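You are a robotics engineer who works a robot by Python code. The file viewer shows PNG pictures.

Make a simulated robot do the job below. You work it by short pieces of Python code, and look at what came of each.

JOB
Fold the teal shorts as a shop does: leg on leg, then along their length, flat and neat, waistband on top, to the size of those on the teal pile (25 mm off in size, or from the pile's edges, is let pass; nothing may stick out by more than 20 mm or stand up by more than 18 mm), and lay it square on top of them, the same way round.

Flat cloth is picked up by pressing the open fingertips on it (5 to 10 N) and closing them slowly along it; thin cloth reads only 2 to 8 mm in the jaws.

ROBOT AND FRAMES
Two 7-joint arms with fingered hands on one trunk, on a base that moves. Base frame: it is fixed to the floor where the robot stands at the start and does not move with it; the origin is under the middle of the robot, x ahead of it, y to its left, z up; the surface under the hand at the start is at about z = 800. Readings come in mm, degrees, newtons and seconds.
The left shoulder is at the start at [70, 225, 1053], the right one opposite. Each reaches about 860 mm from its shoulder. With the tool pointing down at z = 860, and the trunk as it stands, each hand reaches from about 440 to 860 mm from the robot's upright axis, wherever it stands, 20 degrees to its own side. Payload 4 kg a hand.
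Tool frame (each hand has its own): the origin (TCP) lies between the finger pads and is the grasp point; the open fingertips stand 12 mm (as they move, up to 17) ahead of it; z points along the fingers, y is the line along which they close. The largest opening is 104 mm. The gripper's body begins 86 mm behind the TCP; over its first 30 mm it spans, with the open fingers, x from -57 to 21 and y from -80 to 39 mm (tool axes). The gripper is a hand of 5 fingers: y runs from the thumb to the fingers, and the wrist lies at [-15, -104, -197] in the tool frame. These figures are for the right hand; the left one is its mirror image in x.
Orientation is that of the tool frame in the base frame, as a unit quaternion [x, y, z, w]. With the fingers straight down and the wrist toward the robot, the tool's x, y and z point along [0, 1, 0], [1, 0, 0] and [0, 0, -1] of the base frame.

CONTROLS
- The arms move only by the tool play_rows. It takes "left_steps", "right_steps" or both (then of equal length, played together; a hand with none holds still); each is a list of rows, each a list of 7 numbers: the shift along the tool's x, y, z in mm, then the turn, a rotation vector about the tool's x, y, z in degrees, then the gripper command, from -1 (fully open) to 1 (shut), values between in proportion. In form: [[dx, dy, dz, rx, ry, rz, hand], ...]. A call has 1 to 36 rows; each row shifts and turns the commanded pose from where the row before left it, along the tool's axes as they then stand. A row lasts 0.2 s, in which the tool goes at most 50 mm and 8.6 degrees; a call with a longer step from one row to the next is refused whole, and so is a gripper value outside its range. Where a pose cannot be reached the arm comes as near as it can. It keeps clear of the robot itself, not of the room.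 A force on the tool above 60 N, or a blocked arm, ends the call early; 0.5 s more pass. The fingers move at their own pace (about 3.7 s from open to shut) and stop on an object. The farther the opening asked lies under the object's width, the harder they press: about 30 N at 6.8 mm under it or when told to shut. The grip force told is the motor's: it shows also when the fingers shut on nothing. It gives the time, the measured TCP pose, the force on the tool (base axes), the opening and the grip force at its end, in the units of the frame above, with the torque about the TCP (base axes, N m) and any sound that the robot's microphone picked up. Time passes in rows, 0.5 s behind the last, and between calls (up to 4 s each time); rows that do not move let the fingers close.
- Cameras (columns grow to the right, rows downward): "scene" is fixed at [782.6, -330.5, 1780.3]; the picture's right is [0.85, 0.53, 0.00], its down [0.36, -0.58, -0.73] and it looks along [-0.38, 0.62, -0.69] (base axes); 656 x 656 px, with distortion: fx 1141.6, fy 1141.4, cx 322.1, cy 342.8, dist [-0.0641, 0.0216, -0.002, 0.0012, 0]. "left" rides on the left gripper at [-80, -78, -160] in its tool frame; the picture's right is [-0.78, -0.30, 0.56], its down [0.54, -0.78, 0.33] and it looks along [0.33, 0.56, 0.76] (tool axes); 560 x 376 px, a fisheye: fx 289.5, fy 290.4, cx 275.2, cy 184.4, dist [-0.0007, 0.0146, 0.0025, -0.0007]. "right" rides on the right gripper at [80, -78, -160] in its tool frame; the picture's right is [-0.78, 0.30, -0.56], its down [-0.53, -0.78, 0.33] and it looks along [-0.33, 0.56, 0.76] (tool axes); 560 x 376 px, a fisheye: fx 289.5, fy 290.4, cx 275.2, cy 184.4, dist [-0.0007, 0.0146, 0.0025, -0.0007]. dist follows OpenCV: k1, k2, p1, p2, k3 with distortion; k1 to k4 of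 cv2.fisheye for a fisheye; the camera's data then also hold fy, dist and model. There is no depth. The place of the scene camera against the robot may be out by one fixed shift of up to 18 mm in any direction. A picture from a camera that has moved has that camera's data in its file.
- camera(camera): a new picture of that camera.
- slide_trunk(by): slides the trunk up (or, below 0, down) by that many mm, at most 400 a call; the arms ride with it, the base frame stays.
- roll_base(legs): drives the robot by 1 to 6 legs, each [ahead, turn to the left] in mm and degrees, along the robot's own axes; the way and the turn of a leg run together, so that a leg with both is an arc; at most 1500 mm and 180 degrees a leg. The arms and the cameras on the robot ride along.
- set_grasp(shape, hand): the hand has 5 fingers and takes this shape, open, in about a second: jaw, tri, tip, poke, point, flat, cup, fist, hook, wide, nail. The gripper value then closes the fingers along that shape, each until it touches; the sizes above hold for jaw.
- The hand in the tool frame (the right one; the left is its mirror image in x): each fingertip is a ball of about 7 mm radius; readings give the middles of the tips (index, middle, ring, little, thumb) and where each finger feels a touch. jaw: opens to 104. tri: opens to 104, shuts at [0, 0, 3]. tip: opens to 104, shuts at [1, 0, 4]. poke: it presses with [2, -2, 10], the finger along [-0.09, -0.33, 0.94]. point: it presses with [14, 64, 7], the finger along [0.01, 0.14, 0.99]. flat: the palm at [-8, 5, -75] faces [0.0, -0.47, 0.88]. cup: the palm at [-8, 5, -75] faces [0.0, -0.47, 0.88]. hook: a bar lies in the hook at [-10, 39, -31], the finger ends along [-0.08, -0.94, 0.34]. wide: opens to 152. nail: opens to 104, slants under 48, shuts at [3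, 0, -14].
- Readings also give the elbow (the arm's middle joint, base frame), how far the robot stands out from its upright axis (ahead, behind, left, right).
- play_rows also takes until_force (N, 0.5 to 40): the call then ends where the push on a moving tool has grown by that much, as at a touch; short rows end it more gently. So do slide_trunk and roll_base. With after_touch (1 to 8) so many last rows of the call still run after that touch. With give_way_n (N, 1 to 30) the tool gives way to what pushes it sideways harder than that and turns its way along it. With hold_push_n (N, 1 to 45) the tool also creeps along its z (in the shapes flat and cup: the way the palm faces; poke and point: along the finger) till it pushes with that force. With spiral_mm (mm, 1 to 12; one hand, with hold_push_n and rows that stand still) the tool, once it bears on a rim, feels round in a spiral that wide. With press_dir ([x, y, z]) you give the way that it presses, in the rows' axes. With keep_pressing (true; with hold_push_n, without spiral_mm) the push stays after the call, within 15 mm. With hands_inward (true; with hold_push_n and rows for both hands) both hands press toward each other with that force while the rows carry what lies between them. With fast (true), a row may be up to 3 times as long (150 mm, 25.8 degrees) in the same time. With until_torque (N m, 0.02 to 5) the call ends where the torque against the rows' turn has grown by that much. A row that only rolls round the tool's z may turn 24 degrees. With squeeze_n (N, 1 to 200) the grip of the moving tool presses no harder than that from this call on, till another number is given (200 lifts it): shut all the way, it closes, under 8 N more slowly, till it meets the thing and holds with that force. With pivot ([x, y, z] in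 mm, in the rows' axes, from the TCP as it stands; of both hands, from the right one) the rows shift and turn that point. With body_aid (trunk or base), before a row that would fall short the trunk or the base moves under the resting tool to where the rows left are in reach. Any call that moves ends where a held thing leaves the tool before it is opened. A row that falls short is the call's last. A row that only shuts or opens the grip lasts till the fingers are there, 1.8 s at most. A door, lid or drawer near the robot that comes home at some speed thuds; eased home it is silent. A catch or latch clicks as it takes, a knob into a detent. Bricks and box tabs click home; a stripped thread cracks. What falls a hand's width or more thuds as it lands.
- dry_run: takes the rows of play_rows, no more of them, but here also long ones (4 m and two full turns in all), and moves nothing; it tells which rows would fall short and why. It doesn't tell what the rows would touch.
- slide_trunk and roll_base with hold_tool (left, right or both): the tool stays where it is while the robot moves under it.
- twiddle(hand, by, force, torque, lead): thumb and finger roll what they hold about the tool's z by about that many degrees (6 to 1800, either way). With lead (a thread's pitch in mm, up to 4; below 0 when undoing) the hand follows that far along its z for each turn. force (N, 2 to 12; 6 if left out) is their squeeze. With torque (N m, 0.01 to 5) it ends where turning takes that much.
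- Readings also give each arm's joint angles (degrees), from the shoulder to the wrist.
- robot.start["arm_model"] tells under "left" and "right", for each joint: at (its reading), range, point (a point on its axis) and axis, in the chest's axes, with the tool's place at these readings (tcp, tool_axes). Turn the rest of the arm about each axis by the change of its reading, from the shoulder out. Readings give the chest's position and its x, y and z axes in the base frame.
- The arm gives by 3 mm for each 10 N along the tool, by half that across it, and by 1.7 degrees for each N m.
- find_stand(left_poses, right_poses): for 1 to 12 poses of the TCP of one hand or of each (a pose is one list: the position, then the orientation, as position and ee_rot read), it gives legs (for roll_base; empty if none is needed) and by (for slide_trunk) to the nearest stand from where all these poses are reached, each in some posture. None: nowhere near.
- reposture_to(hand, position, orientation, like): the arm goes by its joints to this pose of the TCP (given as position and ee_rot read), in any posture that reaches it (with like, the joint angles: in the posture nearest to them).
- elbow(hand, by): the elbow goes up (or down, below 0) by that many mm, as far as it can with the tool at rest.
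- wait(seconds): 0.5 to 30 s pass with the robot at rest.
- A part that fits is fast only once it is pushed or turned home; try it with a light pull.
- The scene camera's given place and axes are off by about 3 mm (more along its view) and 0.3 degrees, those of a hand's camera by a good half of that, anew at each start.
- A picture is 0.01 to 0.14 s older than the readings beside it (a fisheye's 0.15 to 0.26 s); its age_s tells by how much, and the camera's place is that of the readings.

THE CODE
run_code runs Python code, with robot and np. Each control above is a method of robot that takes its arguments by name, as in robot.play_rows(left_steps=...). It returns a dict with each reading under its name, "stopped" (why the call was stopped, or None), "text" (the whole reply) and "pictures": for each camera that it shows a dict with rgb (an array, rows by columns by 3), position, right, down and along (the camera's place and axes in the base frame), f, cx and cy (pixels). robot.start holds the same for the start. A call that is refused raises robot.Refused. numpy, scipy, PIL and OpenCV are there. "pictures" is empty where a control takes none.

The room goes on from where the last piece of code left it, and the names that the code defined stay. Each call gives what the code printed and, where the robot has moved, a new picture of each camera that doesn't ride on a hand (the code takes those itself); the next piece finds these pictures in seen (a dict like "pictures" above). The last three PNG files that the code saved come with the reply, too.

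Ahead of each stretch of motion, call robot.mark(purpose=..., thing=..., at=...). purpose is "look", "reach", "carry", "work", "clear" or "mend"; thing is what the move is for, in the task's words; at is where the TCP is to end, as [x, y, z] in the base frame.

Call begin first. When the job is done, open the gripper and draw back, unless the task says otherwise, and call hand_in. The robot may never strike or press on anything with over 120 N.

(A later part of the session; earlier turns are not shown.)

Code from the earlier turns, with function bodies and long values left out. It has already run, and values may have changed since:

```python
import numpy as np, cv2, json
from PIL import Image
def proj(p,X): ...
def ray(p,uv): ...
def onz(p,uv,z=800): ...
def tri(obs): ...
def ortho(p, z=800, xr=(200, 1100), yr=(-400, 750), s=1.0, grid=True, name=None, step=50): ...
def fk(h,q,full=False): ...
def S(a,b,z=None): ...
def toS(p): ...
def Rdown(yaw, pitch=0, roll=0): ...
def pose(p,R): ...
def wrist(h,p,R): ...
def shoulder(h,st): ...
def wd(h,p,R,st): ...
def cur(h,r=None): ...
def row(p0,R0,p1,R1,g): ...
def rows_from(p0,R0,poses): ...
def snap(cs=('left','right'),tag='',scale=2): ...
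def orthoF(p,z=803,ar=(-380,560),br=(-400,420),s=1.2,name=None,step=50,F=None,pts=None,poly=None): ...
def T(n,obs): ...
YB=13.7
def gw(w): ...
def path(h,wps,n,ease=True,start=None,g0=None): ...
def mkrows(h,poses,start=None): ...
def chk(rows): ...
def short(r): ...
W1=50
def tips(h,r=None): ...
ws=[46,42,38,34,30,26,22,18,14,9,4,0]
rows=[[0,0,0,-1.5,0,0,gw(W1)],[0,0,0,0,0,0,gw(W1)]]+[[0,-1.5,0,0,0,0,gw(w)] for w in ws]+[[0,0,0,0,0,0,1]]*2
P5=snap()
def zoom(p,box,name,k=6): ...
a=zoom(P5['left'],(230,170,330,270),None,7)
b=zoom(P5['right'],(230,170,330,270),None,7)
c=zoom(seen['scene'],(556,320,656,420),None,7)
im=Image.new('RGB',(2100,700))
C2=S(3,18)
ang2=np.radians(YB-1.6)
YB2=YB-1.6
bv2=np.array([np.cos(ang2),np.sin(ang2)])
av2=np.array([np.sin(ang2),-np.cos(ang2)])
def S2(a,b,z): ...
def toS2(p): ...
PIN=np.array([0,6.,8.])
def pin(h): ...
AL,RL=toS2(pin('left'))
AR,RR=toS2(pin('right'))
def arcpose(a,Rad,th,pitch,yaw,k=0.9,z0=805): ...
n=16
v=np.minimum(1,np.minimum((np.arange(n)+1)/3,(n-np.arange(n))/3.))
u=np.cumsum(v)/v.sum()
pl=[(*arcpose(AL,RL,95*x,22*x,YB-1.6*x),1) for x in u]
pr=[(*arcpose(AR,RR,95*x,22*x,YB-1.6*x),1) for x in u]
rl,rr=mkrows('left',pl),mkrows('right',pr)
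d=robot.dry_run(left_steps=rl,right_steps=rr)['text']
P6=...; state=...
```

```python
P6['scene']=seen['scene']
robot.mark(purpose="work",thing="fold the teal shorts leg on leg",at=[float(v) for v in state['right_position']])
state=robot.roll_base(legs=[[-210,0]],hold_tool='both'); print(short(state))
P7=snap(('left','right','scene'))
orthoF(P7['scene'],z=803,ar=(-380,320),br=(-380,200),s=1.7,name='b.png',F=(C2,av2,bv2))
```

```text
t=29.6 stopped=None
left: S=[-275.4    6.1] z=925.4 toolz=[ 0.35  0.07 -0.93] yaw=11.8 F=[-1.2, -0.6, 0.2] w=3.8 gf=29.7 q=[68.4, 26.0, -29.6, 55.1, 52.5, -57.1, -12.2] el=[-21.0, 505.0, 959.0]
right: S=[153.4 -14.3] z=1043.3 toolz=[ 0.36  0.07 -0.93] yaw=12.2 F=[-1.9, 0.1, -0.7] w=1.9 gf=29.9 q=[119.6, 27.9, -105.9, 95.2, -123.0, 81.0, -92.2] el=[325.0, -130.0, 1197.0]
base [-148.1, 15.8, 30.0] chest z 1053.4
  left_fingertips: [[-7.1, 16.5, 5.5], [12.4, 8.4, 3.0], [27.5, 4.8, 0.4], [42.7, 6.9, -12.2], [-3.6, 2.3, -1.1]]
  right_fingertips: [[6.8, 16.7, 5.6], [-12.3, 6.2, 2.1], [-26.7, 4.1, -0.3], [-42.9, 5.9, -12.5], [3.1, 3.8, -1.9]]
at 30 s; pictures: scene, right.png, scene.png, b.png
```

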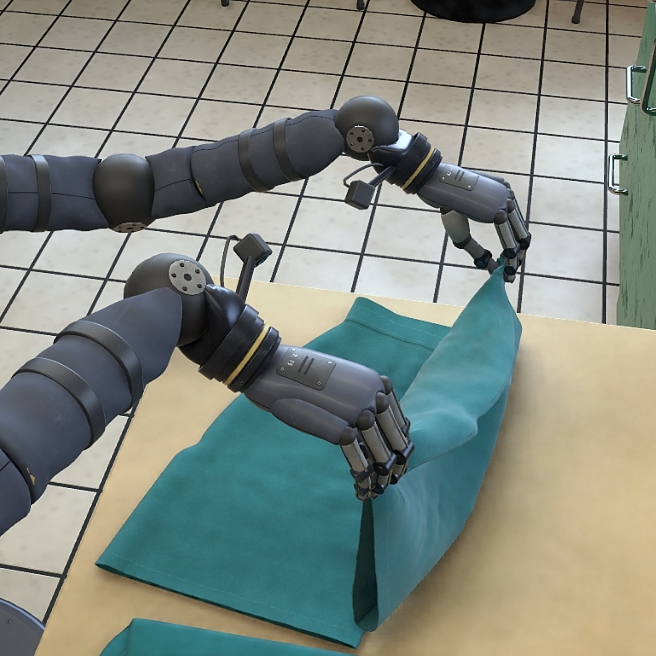

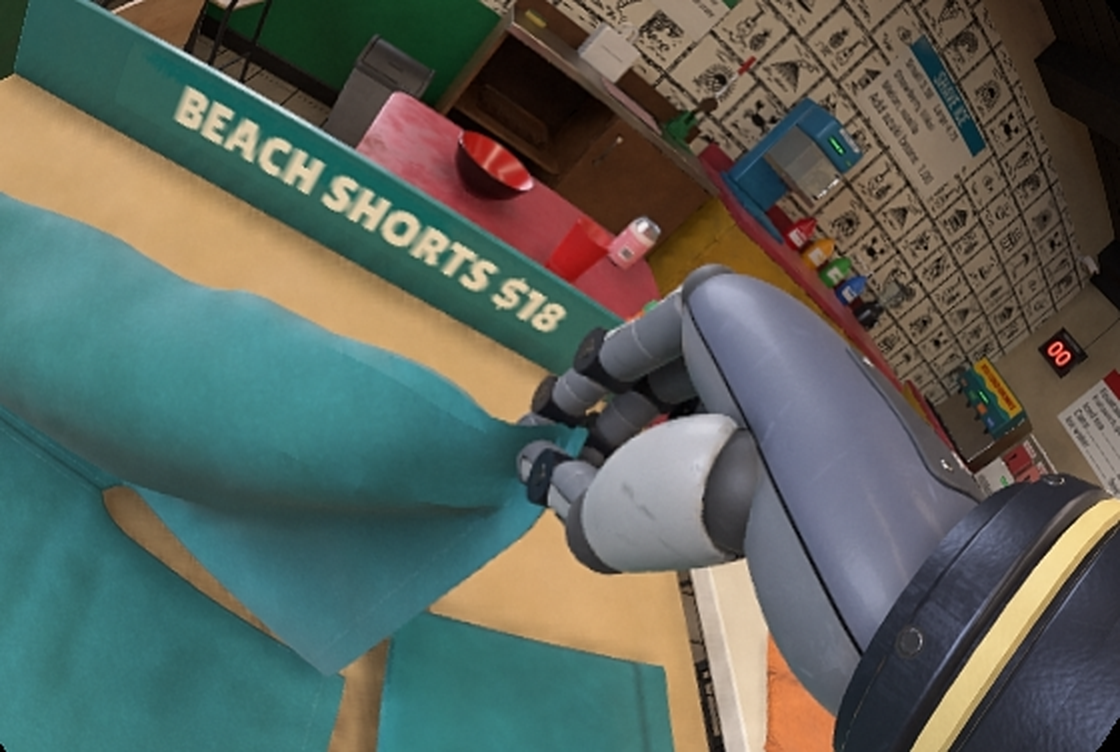

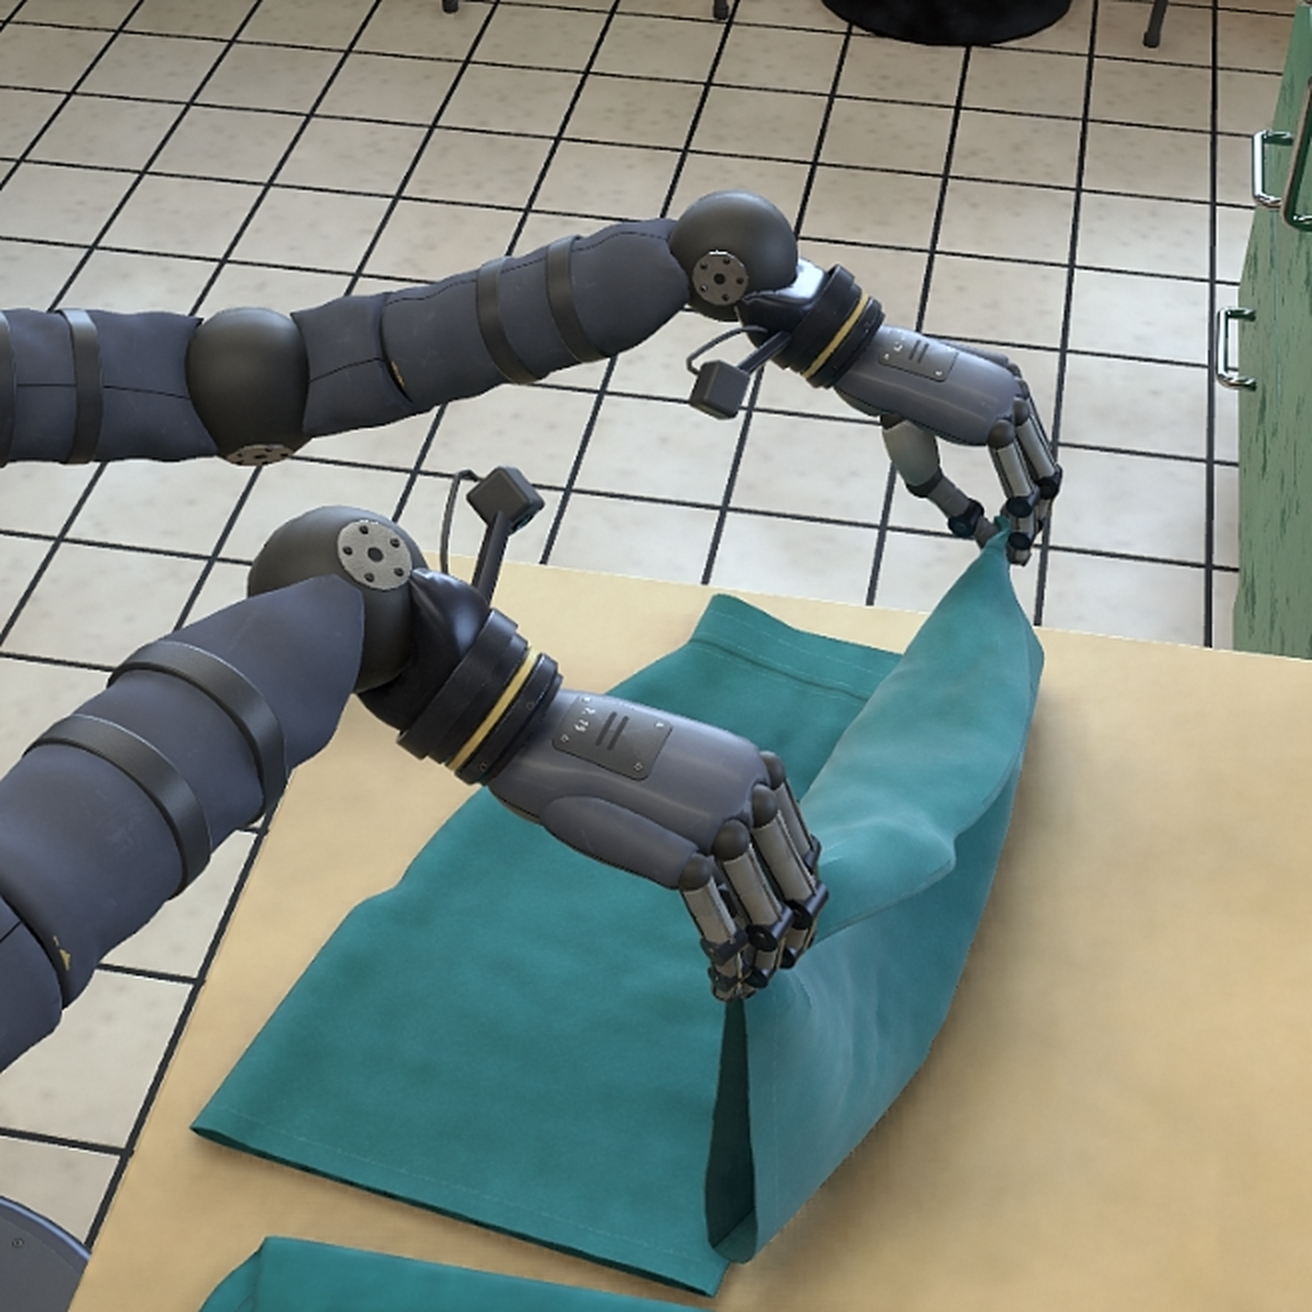

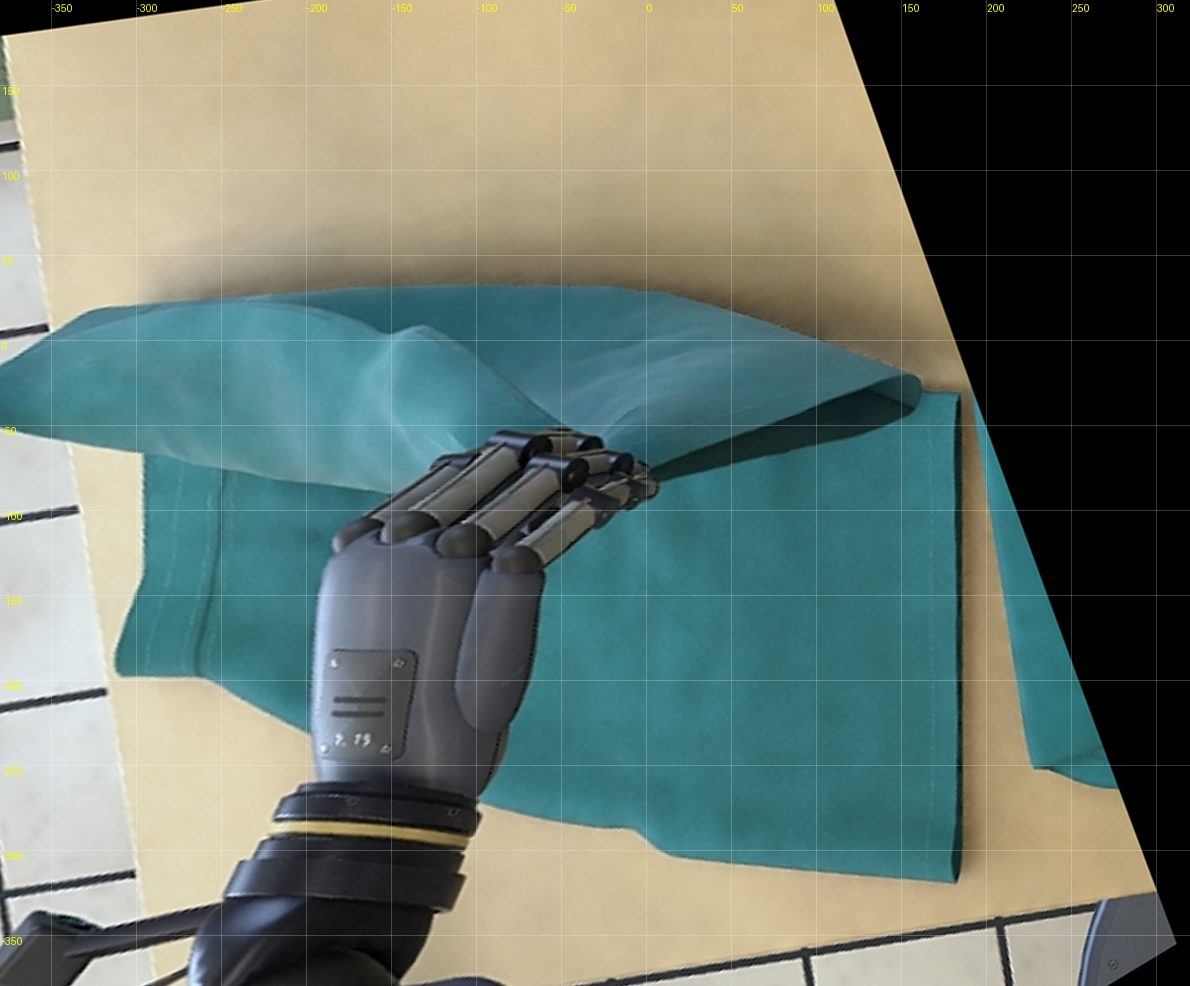

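```python
def second(h,aend,Rad,n=14,zend=832,pend=35):
    q=pin(h); a0,b0=toS2(q); r0=np.hypot(b0,q[2]-805); t0=np.degrees(np.arctan2(q[2]-805,b0))
    r1=np.hypot(Rad,zend-805); t1=np.degrees(np.arctan2(zend-805,-Rad))
    v=np.minimum(1,np.minimum((np.arange(n)+1)/2.5,(n-np.arange(n))/4.)); u=np.cumsum(v)/v.sum()
    out=[]
    for x in u:
        t=np.radians(t0+(t1-t0)*x); r=r0+(r1-r0)*x**2; R=Rdown(YB2,22+(pend-22)*x)
        out.append((S2(a0+(aend-a0)*x,r*np.cos(t),805+r*np.sin(t))-R@PIN,R,1))
    return out
pl=second('left',-274,131); pr=second('right',157,260)
rl,rr=mkrows('left',pl),mkrows('right',pr); print(chk(rl),chk(rr),pl[-1][0],pr[-1][0])
d=robot.dry_run(left_steps=rl,right_steps=rr)['text']; print(d.split('\n')[0])
if d.startswith('every row'):
    robot.mark(purpose="work",thing="fold the teal shorts leg on leg",at=[float(v) for v in pr[-1][0]])
    state=robot.play_rows(left_steps=rl,right_steps=rr); print(short(state))
    P8=snap(('scene','left','right'))
```

```text
(np.float64(14.3), np.float64(1.4)) (np.float64(30.3), np.float64(1.1)) [290.38092213 621.80889941 835.11175774] [254.5924852  173.34352975 835.11175774]
every row is in reach
t=33.6 stopped=None
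left: S=[-275.3 -115.1] z=834.5 toolz=[ 0.56  0.12 -0.82] yaw=11.9 F=[-1.2, 0.0, -0.1] w=3.8 gf=30.0 q=[29.7, 42.9, -17.5, 92.6, 53.4, -37.0, -4.7] el=[-191.0, 504.0, 849.0]
right: S=[ 151.9 -255.8] z=835.0 toolz=[ 0.56  0.12 -0.82] yaw=12.2 F=[0.7, 0.0, 1.6] w=1.9 gf=30.1 q=[109.5, -4.5, -129.6, 133.7, -131.0, 115.2, -20.1] el=[277.0, 49.0, 1151.0]
base [-148.1, 15.8, 30.0] chest z 1053.2
  left_fingertips: [[-7.1, 17.3, 5.3], [12.4, 8.4, 3.0], [27.5, 4.8, 0.4], [42.7, 6.9, -12.2], [-3.6, 2.3, -1.1]]
  right_fingertips: [[6.8, 16.7, 5.6], [-12.0, 7.2, 3.8], [-26.7, 4.1, -0.3], [-42.9, 5.9, -12.5], [3.1, 3.8, -1.9]]
  left joints allow a turn about the tool's z of: [170.0, -230.0]
  right joints allow a turn about the tool's z of: [280.0, -40.0]
at 34 s; pictures: scene, scene.png, left.png, right.png
```

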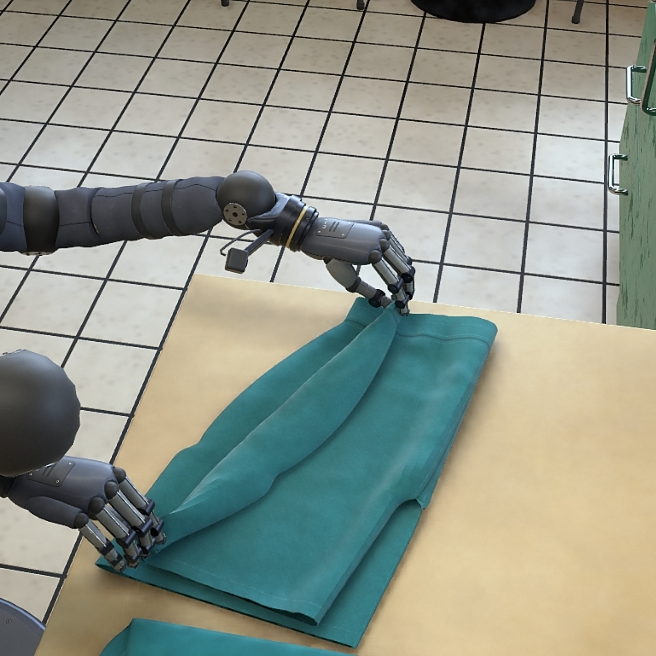

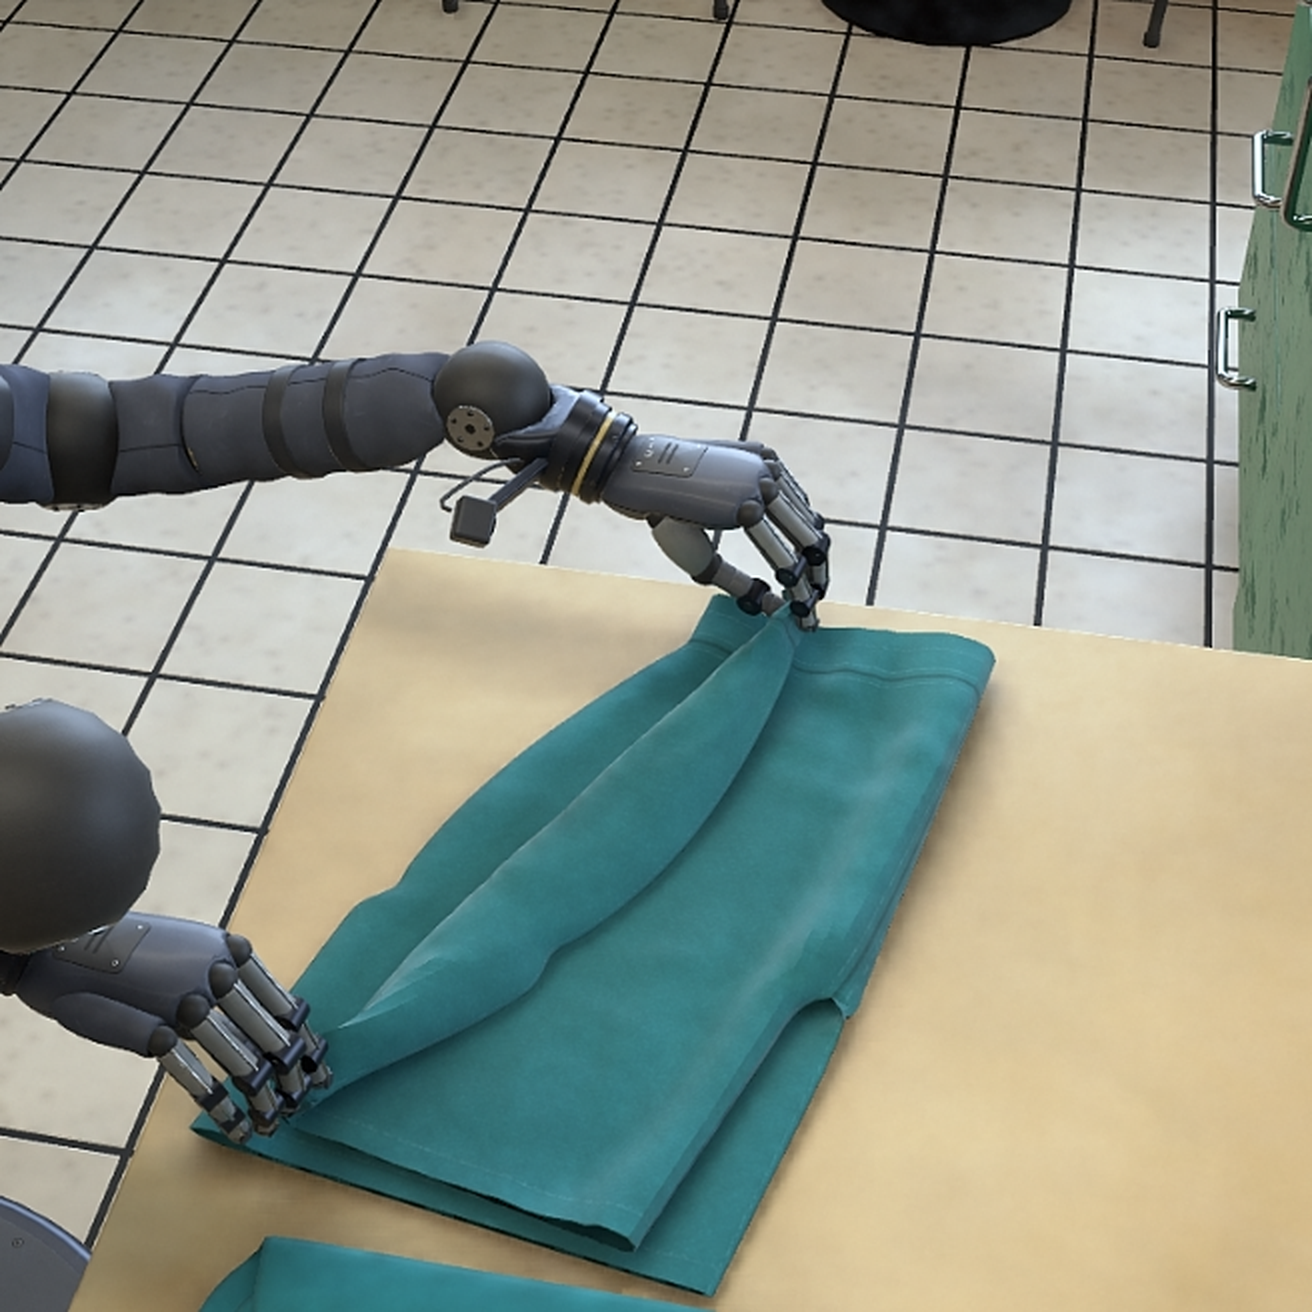

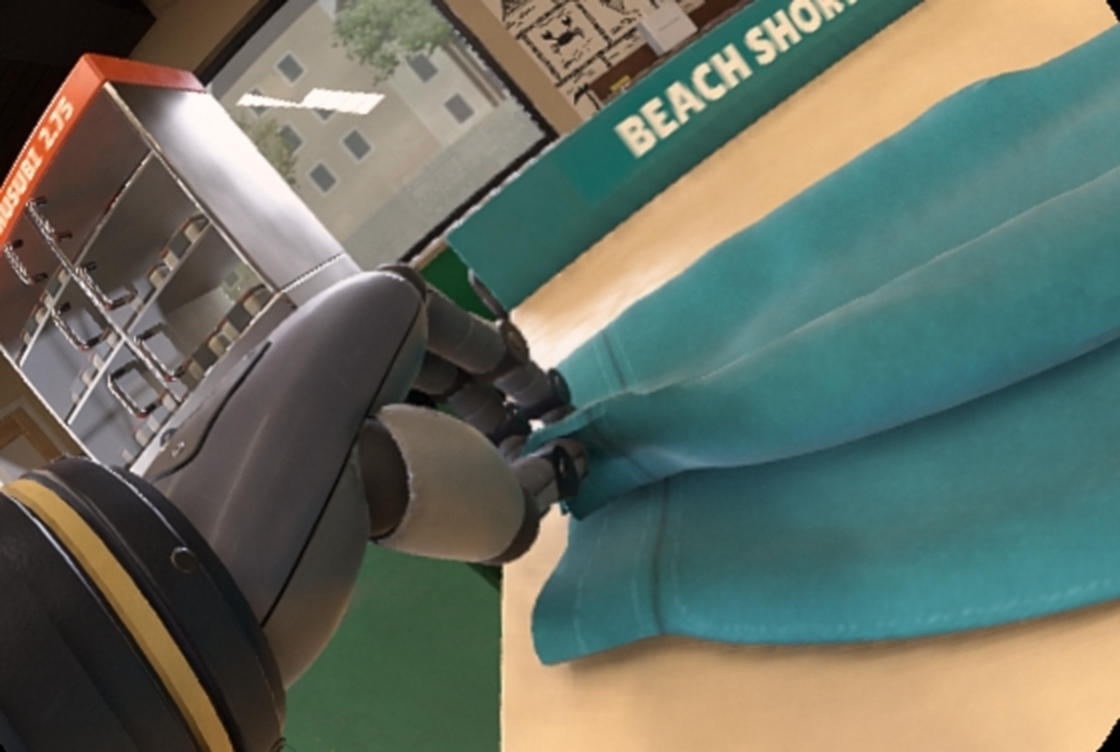

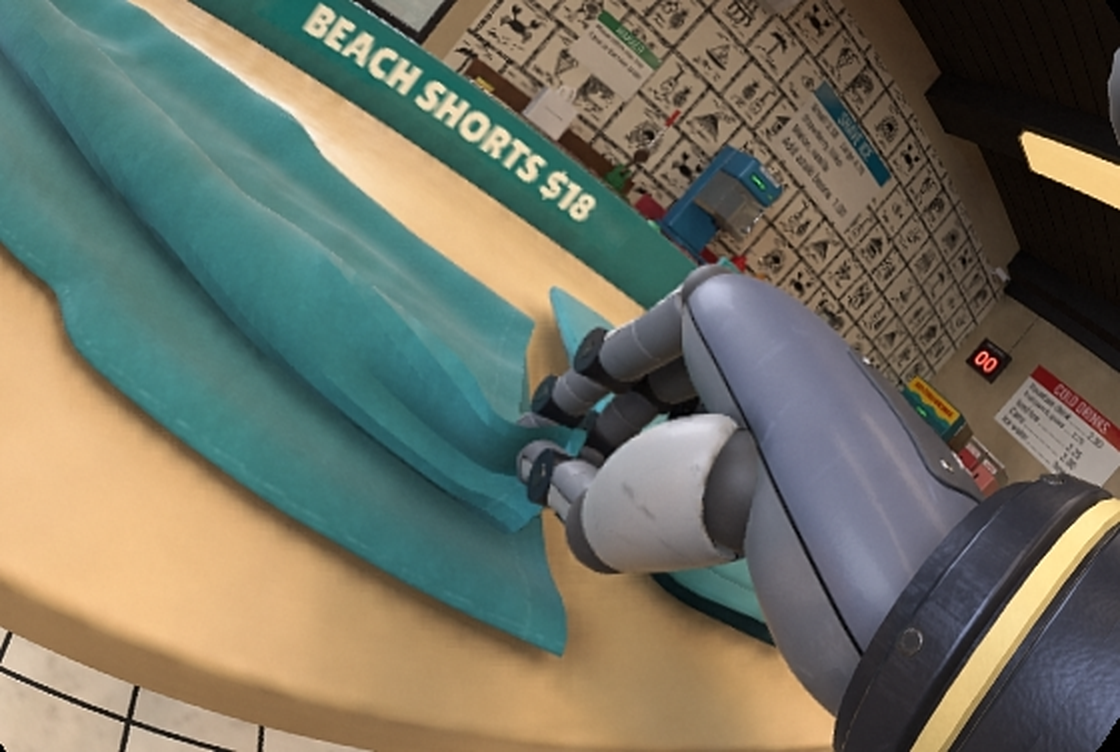

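```python
F2=(C2,av2,bv2)
orthoF(P8['scene'],z=810,ar=(-340,260),br=(-360,60),s=2,name='a.png',F=F2,step=20,pts=[toS2(pin('left')),toS2(pin('right'))])
orthoF(P8['right'],z=805,ar=(-100,300),br=(-360,60),s=2,name='b.png',F=F2,step=20)
def T2(n,obs):
    X,e=tri([(p,np.array(uv)/2-0.25) for p,uv in obs]); print(n,X.round(1),toS2(X),e); return X
T2('upper inner hem',[(P8['scene'],(636,1248)),(P8['right'],(533,320))])
T2('low outer hem',[(P8['scene'],(192,1128)),(P8['right'],(563,655))])
T2('low waist',[(P8['scene'],(716,595)),(P8['left'],(543,663))])
T2('notch low',[(P8['scene'],(395,888)),(P8['right'],(53,290))])
```

```text
upper inner hem [452.7 192.6 821.3] [179.7 -71.7] [2.1, 2.1]
low outer hem [215.7 136.4 808.2] [ 185.  -315.3] [0.4, 0.4]
low waist [234.3 634.1 811.6] [-297.8 -192.8] [1.7, 1.7]
notch low [203.1 329.9 804.4] [  -6.9 -287.1] [1.3, 1.3]
at 34 s; pictures: a.png, b.png
```

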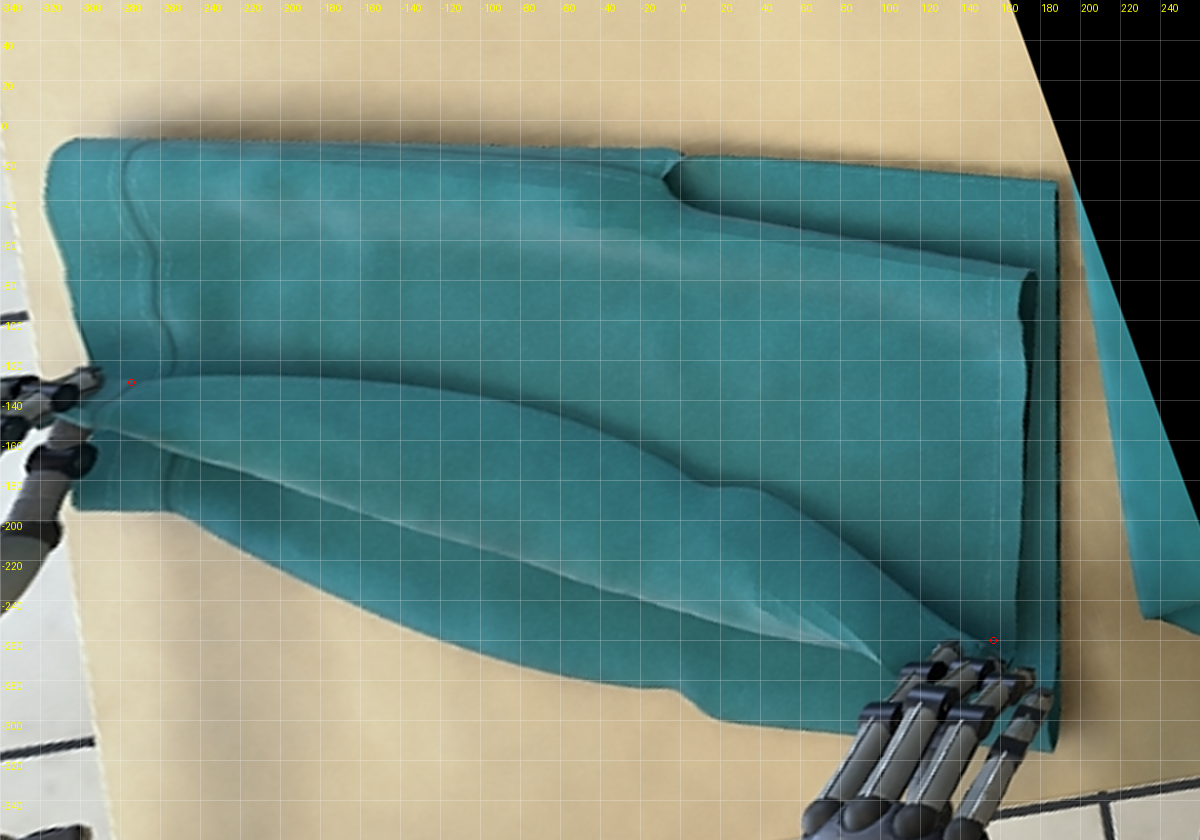

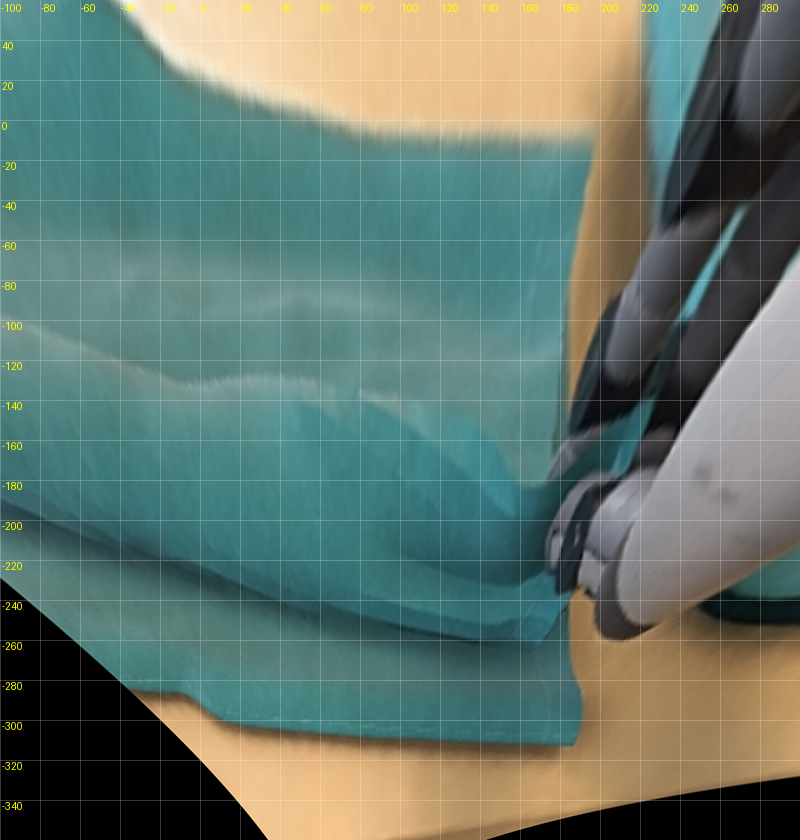

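```python
T2('hanging corner',[(P7['scene'],(735,1260)),(P7['right'],(331,673))])
T2('hanging corner',[(P7['scene'],(752,1255)),(P7['right'],(331,673))])
T2('hanging corner',[(P7['scene'],(710,1240)),(P7['right'],(331,673))])
T2('low inner',[(P7['scene'],(713,1296)),(P7['right'],(343,677))])
print(toS2(onz(P8['scene'],(713/2,1296/2),802)))
zoom(P8['scene'],(80,430,460,656),'a.png',4); zoom(P8['scene'],(320,270,520,530),'b.png',5)
```

```text
hanging corner [490.6 211.8 811.3] [168.9 -30.6] [4.9, 4.9]
hanging corner [493.6 214.7 812.6] [166.6 -27.1] [9.3, 9.3]
hanging corner [481.7 211.5 824.2] [167.3 -39.5] [0.2, 0.2]
low inner [492.7 198.2 801.6] [182.6 -31.4] [0.6, 0.6]
[183.4 -31.6]
at 34 s; pictures: a.png, b.png
```

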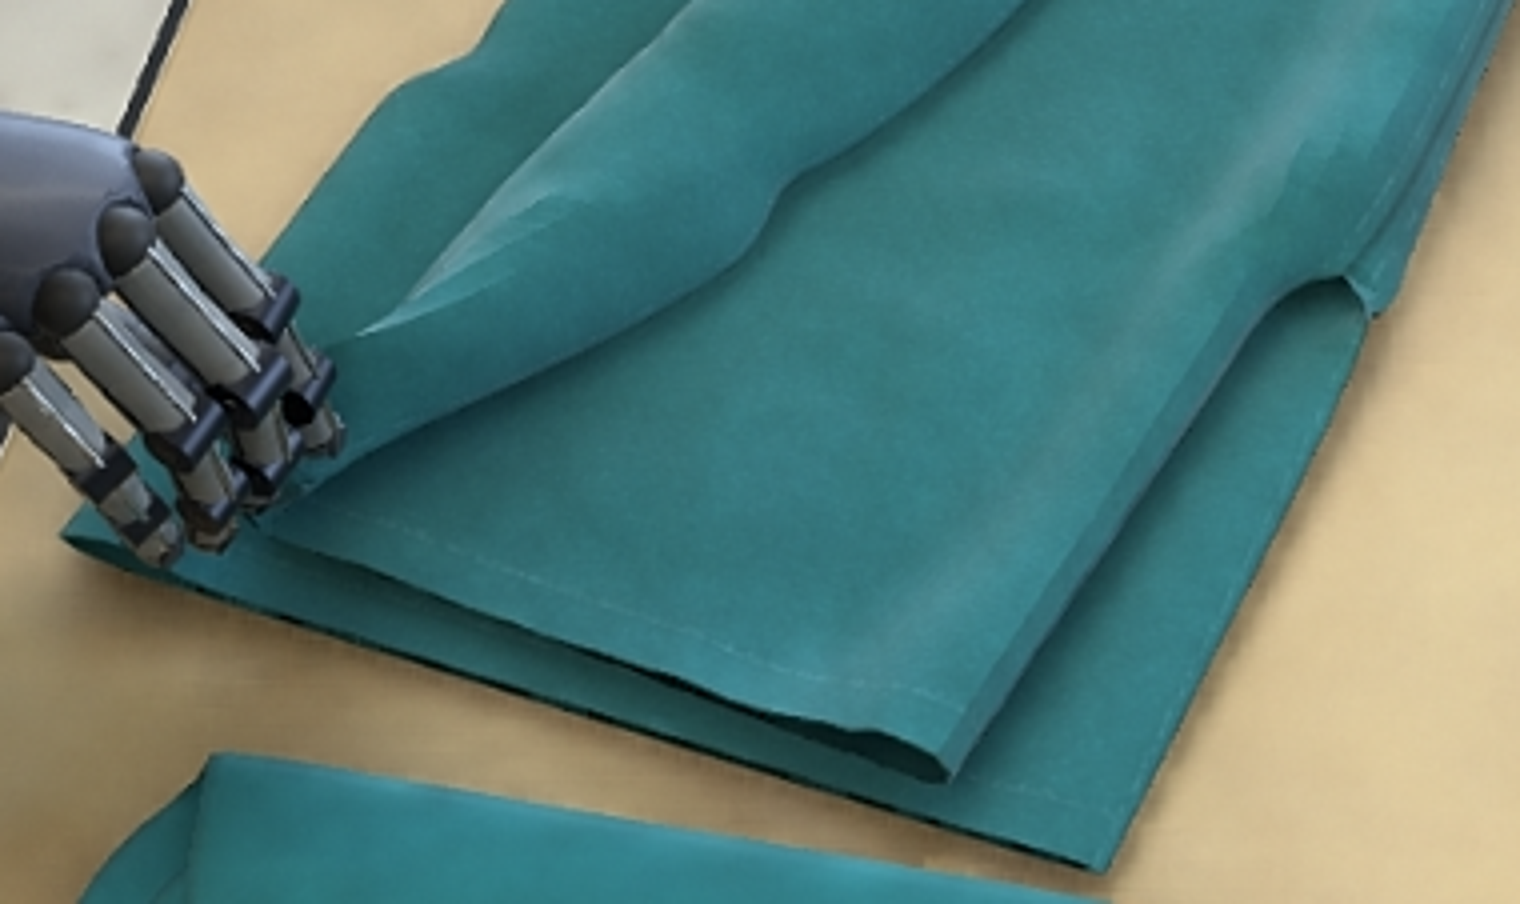

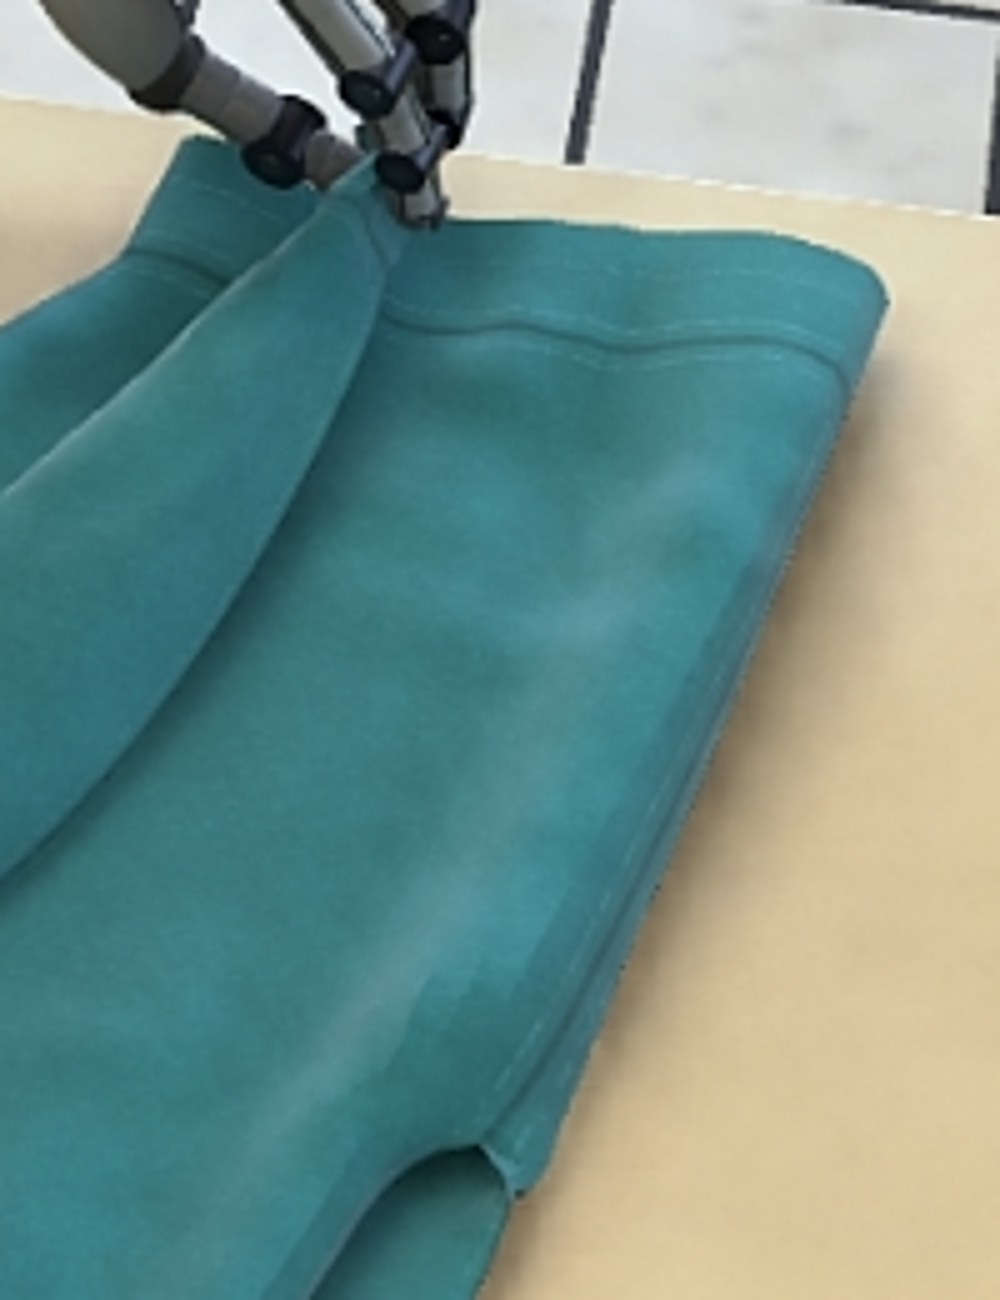

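```python
def PP(a,b,z,pitch,g=1,yaw=None):
    R=Rdown(YB2 if yaw is None else yaw,pitch); return (S2(a,b,z)-R@PIN,R,g)
upR=[PP(158,-200,935,32),PP(159,-110,1012,28),PP(160,-15,1040,25)]
upL=[PP(-274,-105,875,32),PP(-274,-62,912,28),PP(-274,-12,926,25)]
dnR=[PP(160,-45,1015,26),PP(160,-125,980,29),PP(160,-195,910,32),PP(160,-224,832,35)]
dnL=[PP(-274,-28,918,26),PP(-274,-68,900,29),PP(-274,-104,868,32),PP(-274,-121,832,35)]
def two(h,up,dn):
    a=path(h,up,12,g0=1); b=path(h,dn,14,start=a[-1][:2],g0=1); return a+[a[-1]]+b
pl=two('left',upL,dnL); pr=two('right',upR,dnR)
rl,rr=mkrows('left',pl),mkrows('right',pr); print(chk(rl),chk(rr),[round(np.linalg.norm(a[0]-b[0])) for a,b in zip(pl,pr)])
d=robot.dry_run(left_steps=rl,right_steps=rr)['text']; print(d.split('\n')[0])
if d.startswith('every row'):
    robot.mark(purpose="mend",thing="upper leg of the teal shorts",at=[float(v) for v in pr[-1][0]])
    state=robot.play_rows(left_steps=rl,right_steps=rr); print(short(state))
    P9=snap(('left','right','scene'))
    orthoF(P9['scene'],z=810,ar=(-340,260),br=(-360,60),s=2,name='a.png',F=F2,step=20,pts=[toS2(pin('left')),toS2(pin('right'))])
```

```text
(np.float64(16.4), np.float64(1.1)) (np.float64(34.2), np.float64(1.1)) [449, 448, 447, 447, 446, 446, 447, 447, 447, 448, 448, 449, 449, 448, 446, 444, 444, 445, 445, 445, 445, 445, 445, 446, 446, 446, 446]
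every row is in reach
t=39.4 stopped=None
left: S=[-273.7 -104.4] z=836.1 toolz=[ 0.56  0.12 -0.82] yaw=12.5 F=[-1.3, 0.1, -1.4] w=3.4 gf=30.1 q=[31.6, 41.2, -18.1, 90.9, 52.3, -37.6, -4.5] el=[-179.0, 502.0, 848.0]
right: S=[ 156.7 -219.5] z=835.5 toolz=[ 0.56  0.12 -0.82] yaw=11.9 F=[-0.4, -0.3, 1.0] w=1.9 gf=30.1 q=[110.3, 2.0, -131.6, 131.8, -137.5, 110.4, -26.0] el=[297.0, 17.0, 1155.0]
base [-148.1, 15.8, 30.0] chest z 1052.7
  left_fingertips: [[-7.1, 17.3, 5.3], [12.4, 8.4, 3.0], [27.5, 4.8, 0.4], [42.7, 6.9, -12.2], [-3.6, 2.3, -1.1]]
  right_fingertips: [[6.8, 16.7, 5.6], [-12.0, 7.2, 3.8], [-26.7, 4.1, -0.3], [-42.9, 5.9, -12.5], [3.1, 3.8, -1.9]]
  left joints allow a turn about the tool's z of: [160.0, -220.0]
  right joints allow a turn about the tool's z of: [280.0, -40.0]
at 39 s; pictures: scene, right.png, scene.png, a.png
```

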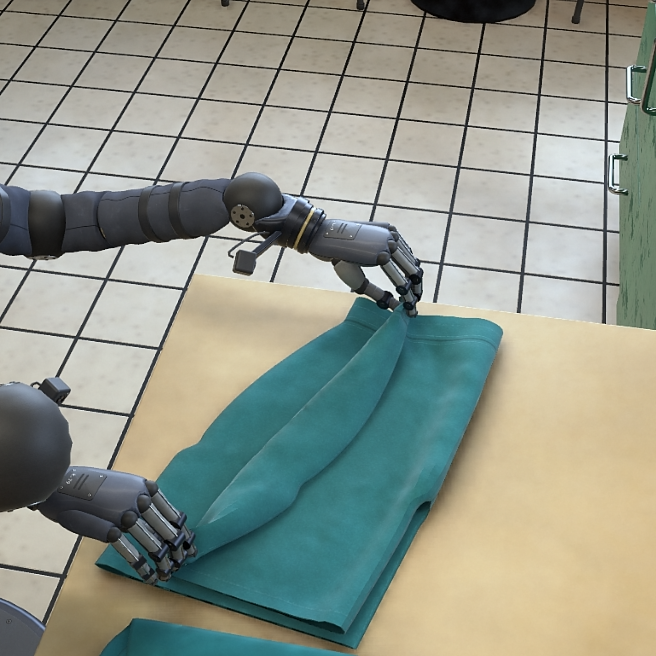

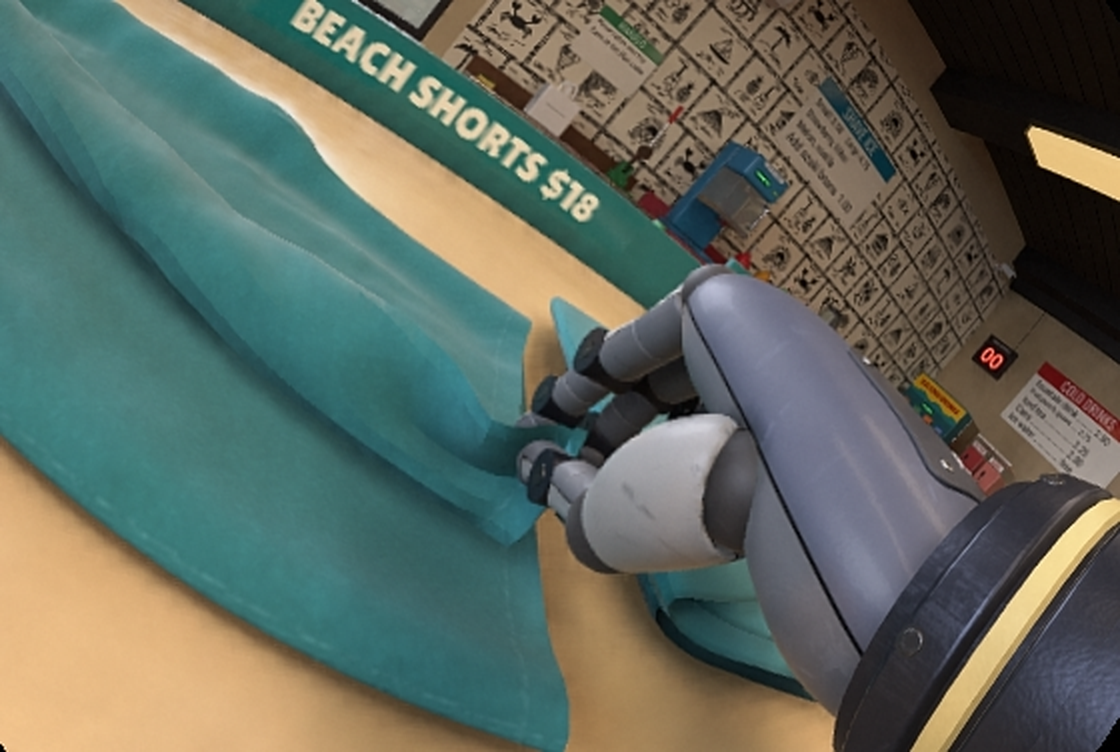

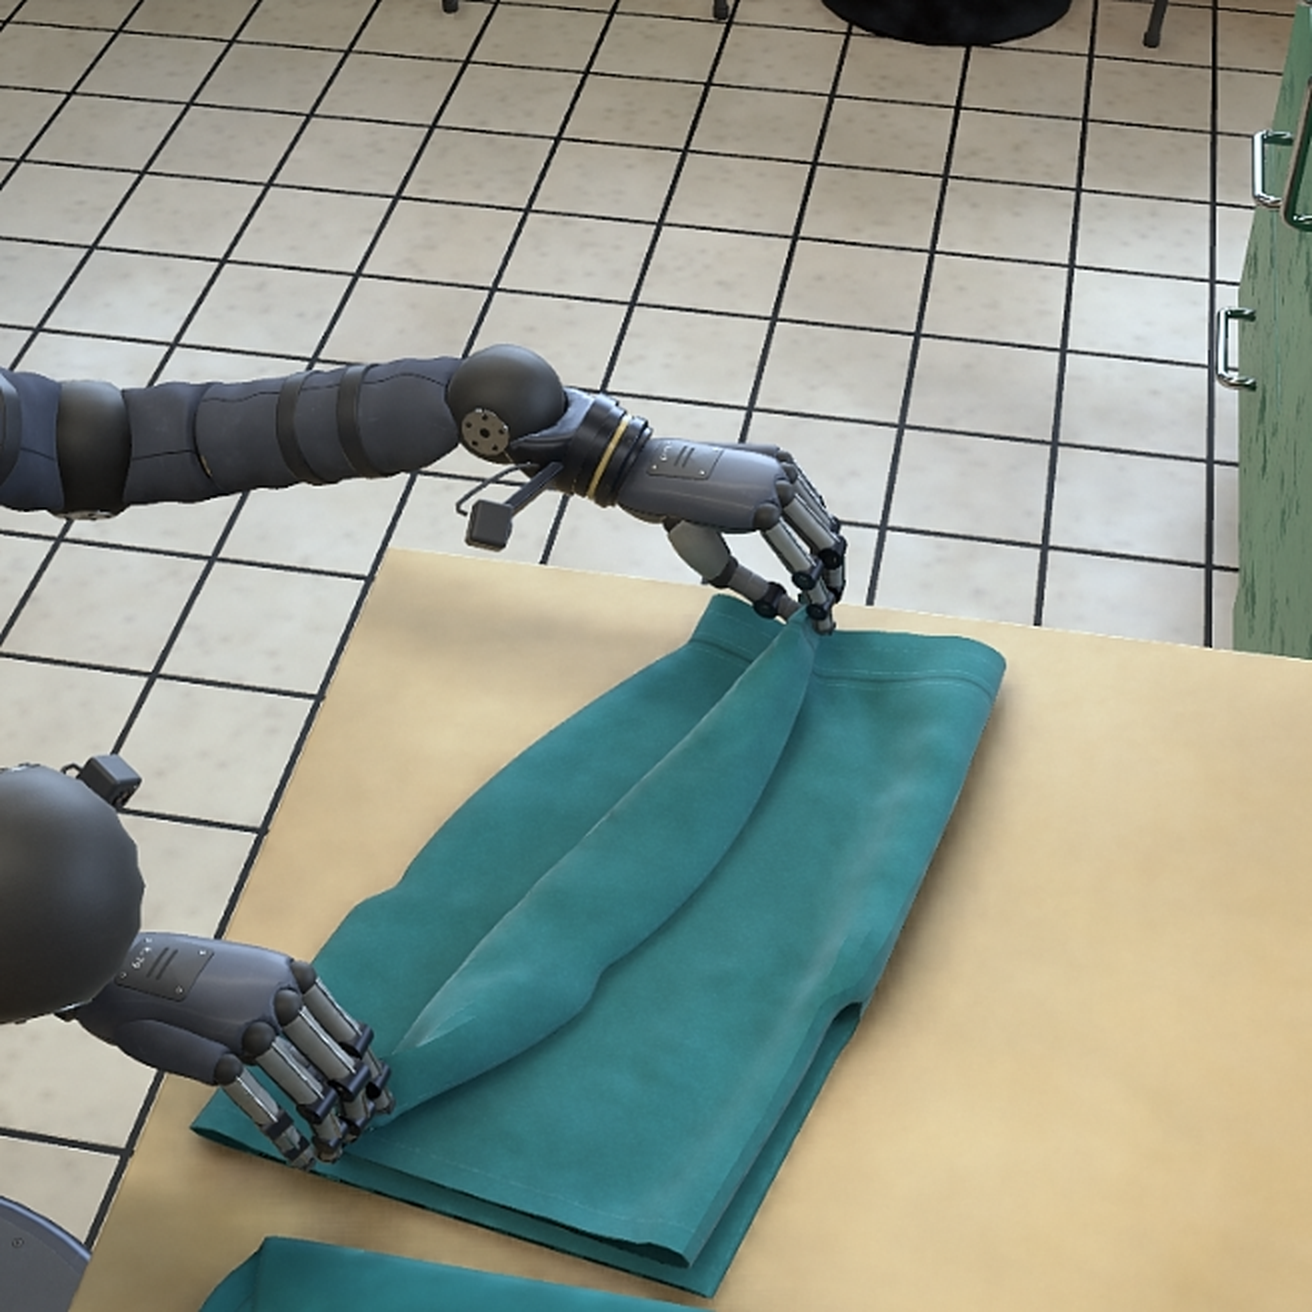

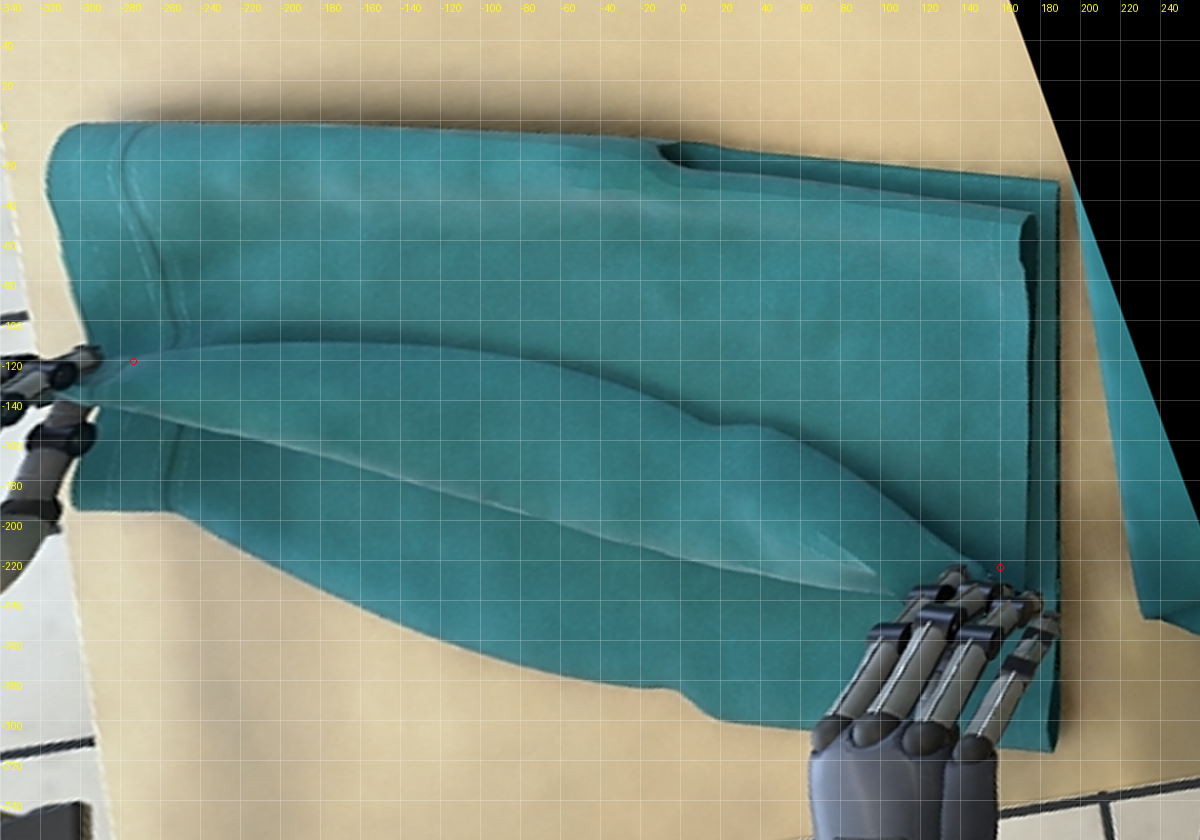

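```python
def rel(h,n=9,w=50):
    p,R=cur(h); out=[]
    for i in range(1,n+1):
        x=i/n; out.append((p+np.r_[-6*x*bv2,2*x],Rdown(YB2,35-20*x),gw(min(w,14+5.5*i))))
    return out
pl,pr=rel('left'),rel('right')
rl,rr=mkrows('left',pl),mkrows('right',pr)
d=robot.dry_run(left_steps=rl,right_steps=rr)['text']; print(d.split('\n')[0])
robot.mark(purpose="clear",thing="upper leg of the teal shorts",at=[float(v) for v in pr[-1][0]])
state=robot.play_rows(left_steps=rl,right_steps=rr); print(short(state))
P10=snap(('scene','left','right'))
```

```text
every row is in reach
t=41.7 stopped=None
left: S=[-274.1 -110.3] z=838.4 toolz=[ 0.26  0.06 -0.96] yaw=12.0 F=[-0.2, -0.4, -0.7] w=49.4 gf=0.0 q=[46.1, 40.7, -25.7, 84.7, 53.1, -61.5, -1.5] el=[-135.0, 523.0, 888.0]
right: S=[ 156.3 -225.8] z=837.7 toolz=[ 0.26  0.06 -0.96] yaw=11.9 F=[0.0, -0.5, 0.3] w=49.8 gf=0.0 q=[114.7, 14.2, -123.1, 131.3, -126.6, 92.5, -40.3] el=[319.0, -50.0, 1178.0]
base [-148.1, 15.8, 30.0] chest z 1052.7
  left_fingertips: [[-6.2, 32.5, 4.3], [11.6, 32.3, 4.4], [28.4, 32.1, -0.1], [42.3, 33.6, -12.3], [-0.3, -33.1, 2.7]]
  right_fingertips: [[6.1, 32.6, 4.5], [-10.6, 32.6, 4.0], [-27.7, 32.9, 0.0], [-43.5, 35.4, -13.2], [-0.2, -32.8, 2.3]]
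  left joints allow a turn about the tool's z of: [80.0, -160.0]
  right joints allow a turn about the tool's z of: [260.0, -80.0]
at 42 s; pictures: scene, scene.png, left.png, right.png
```

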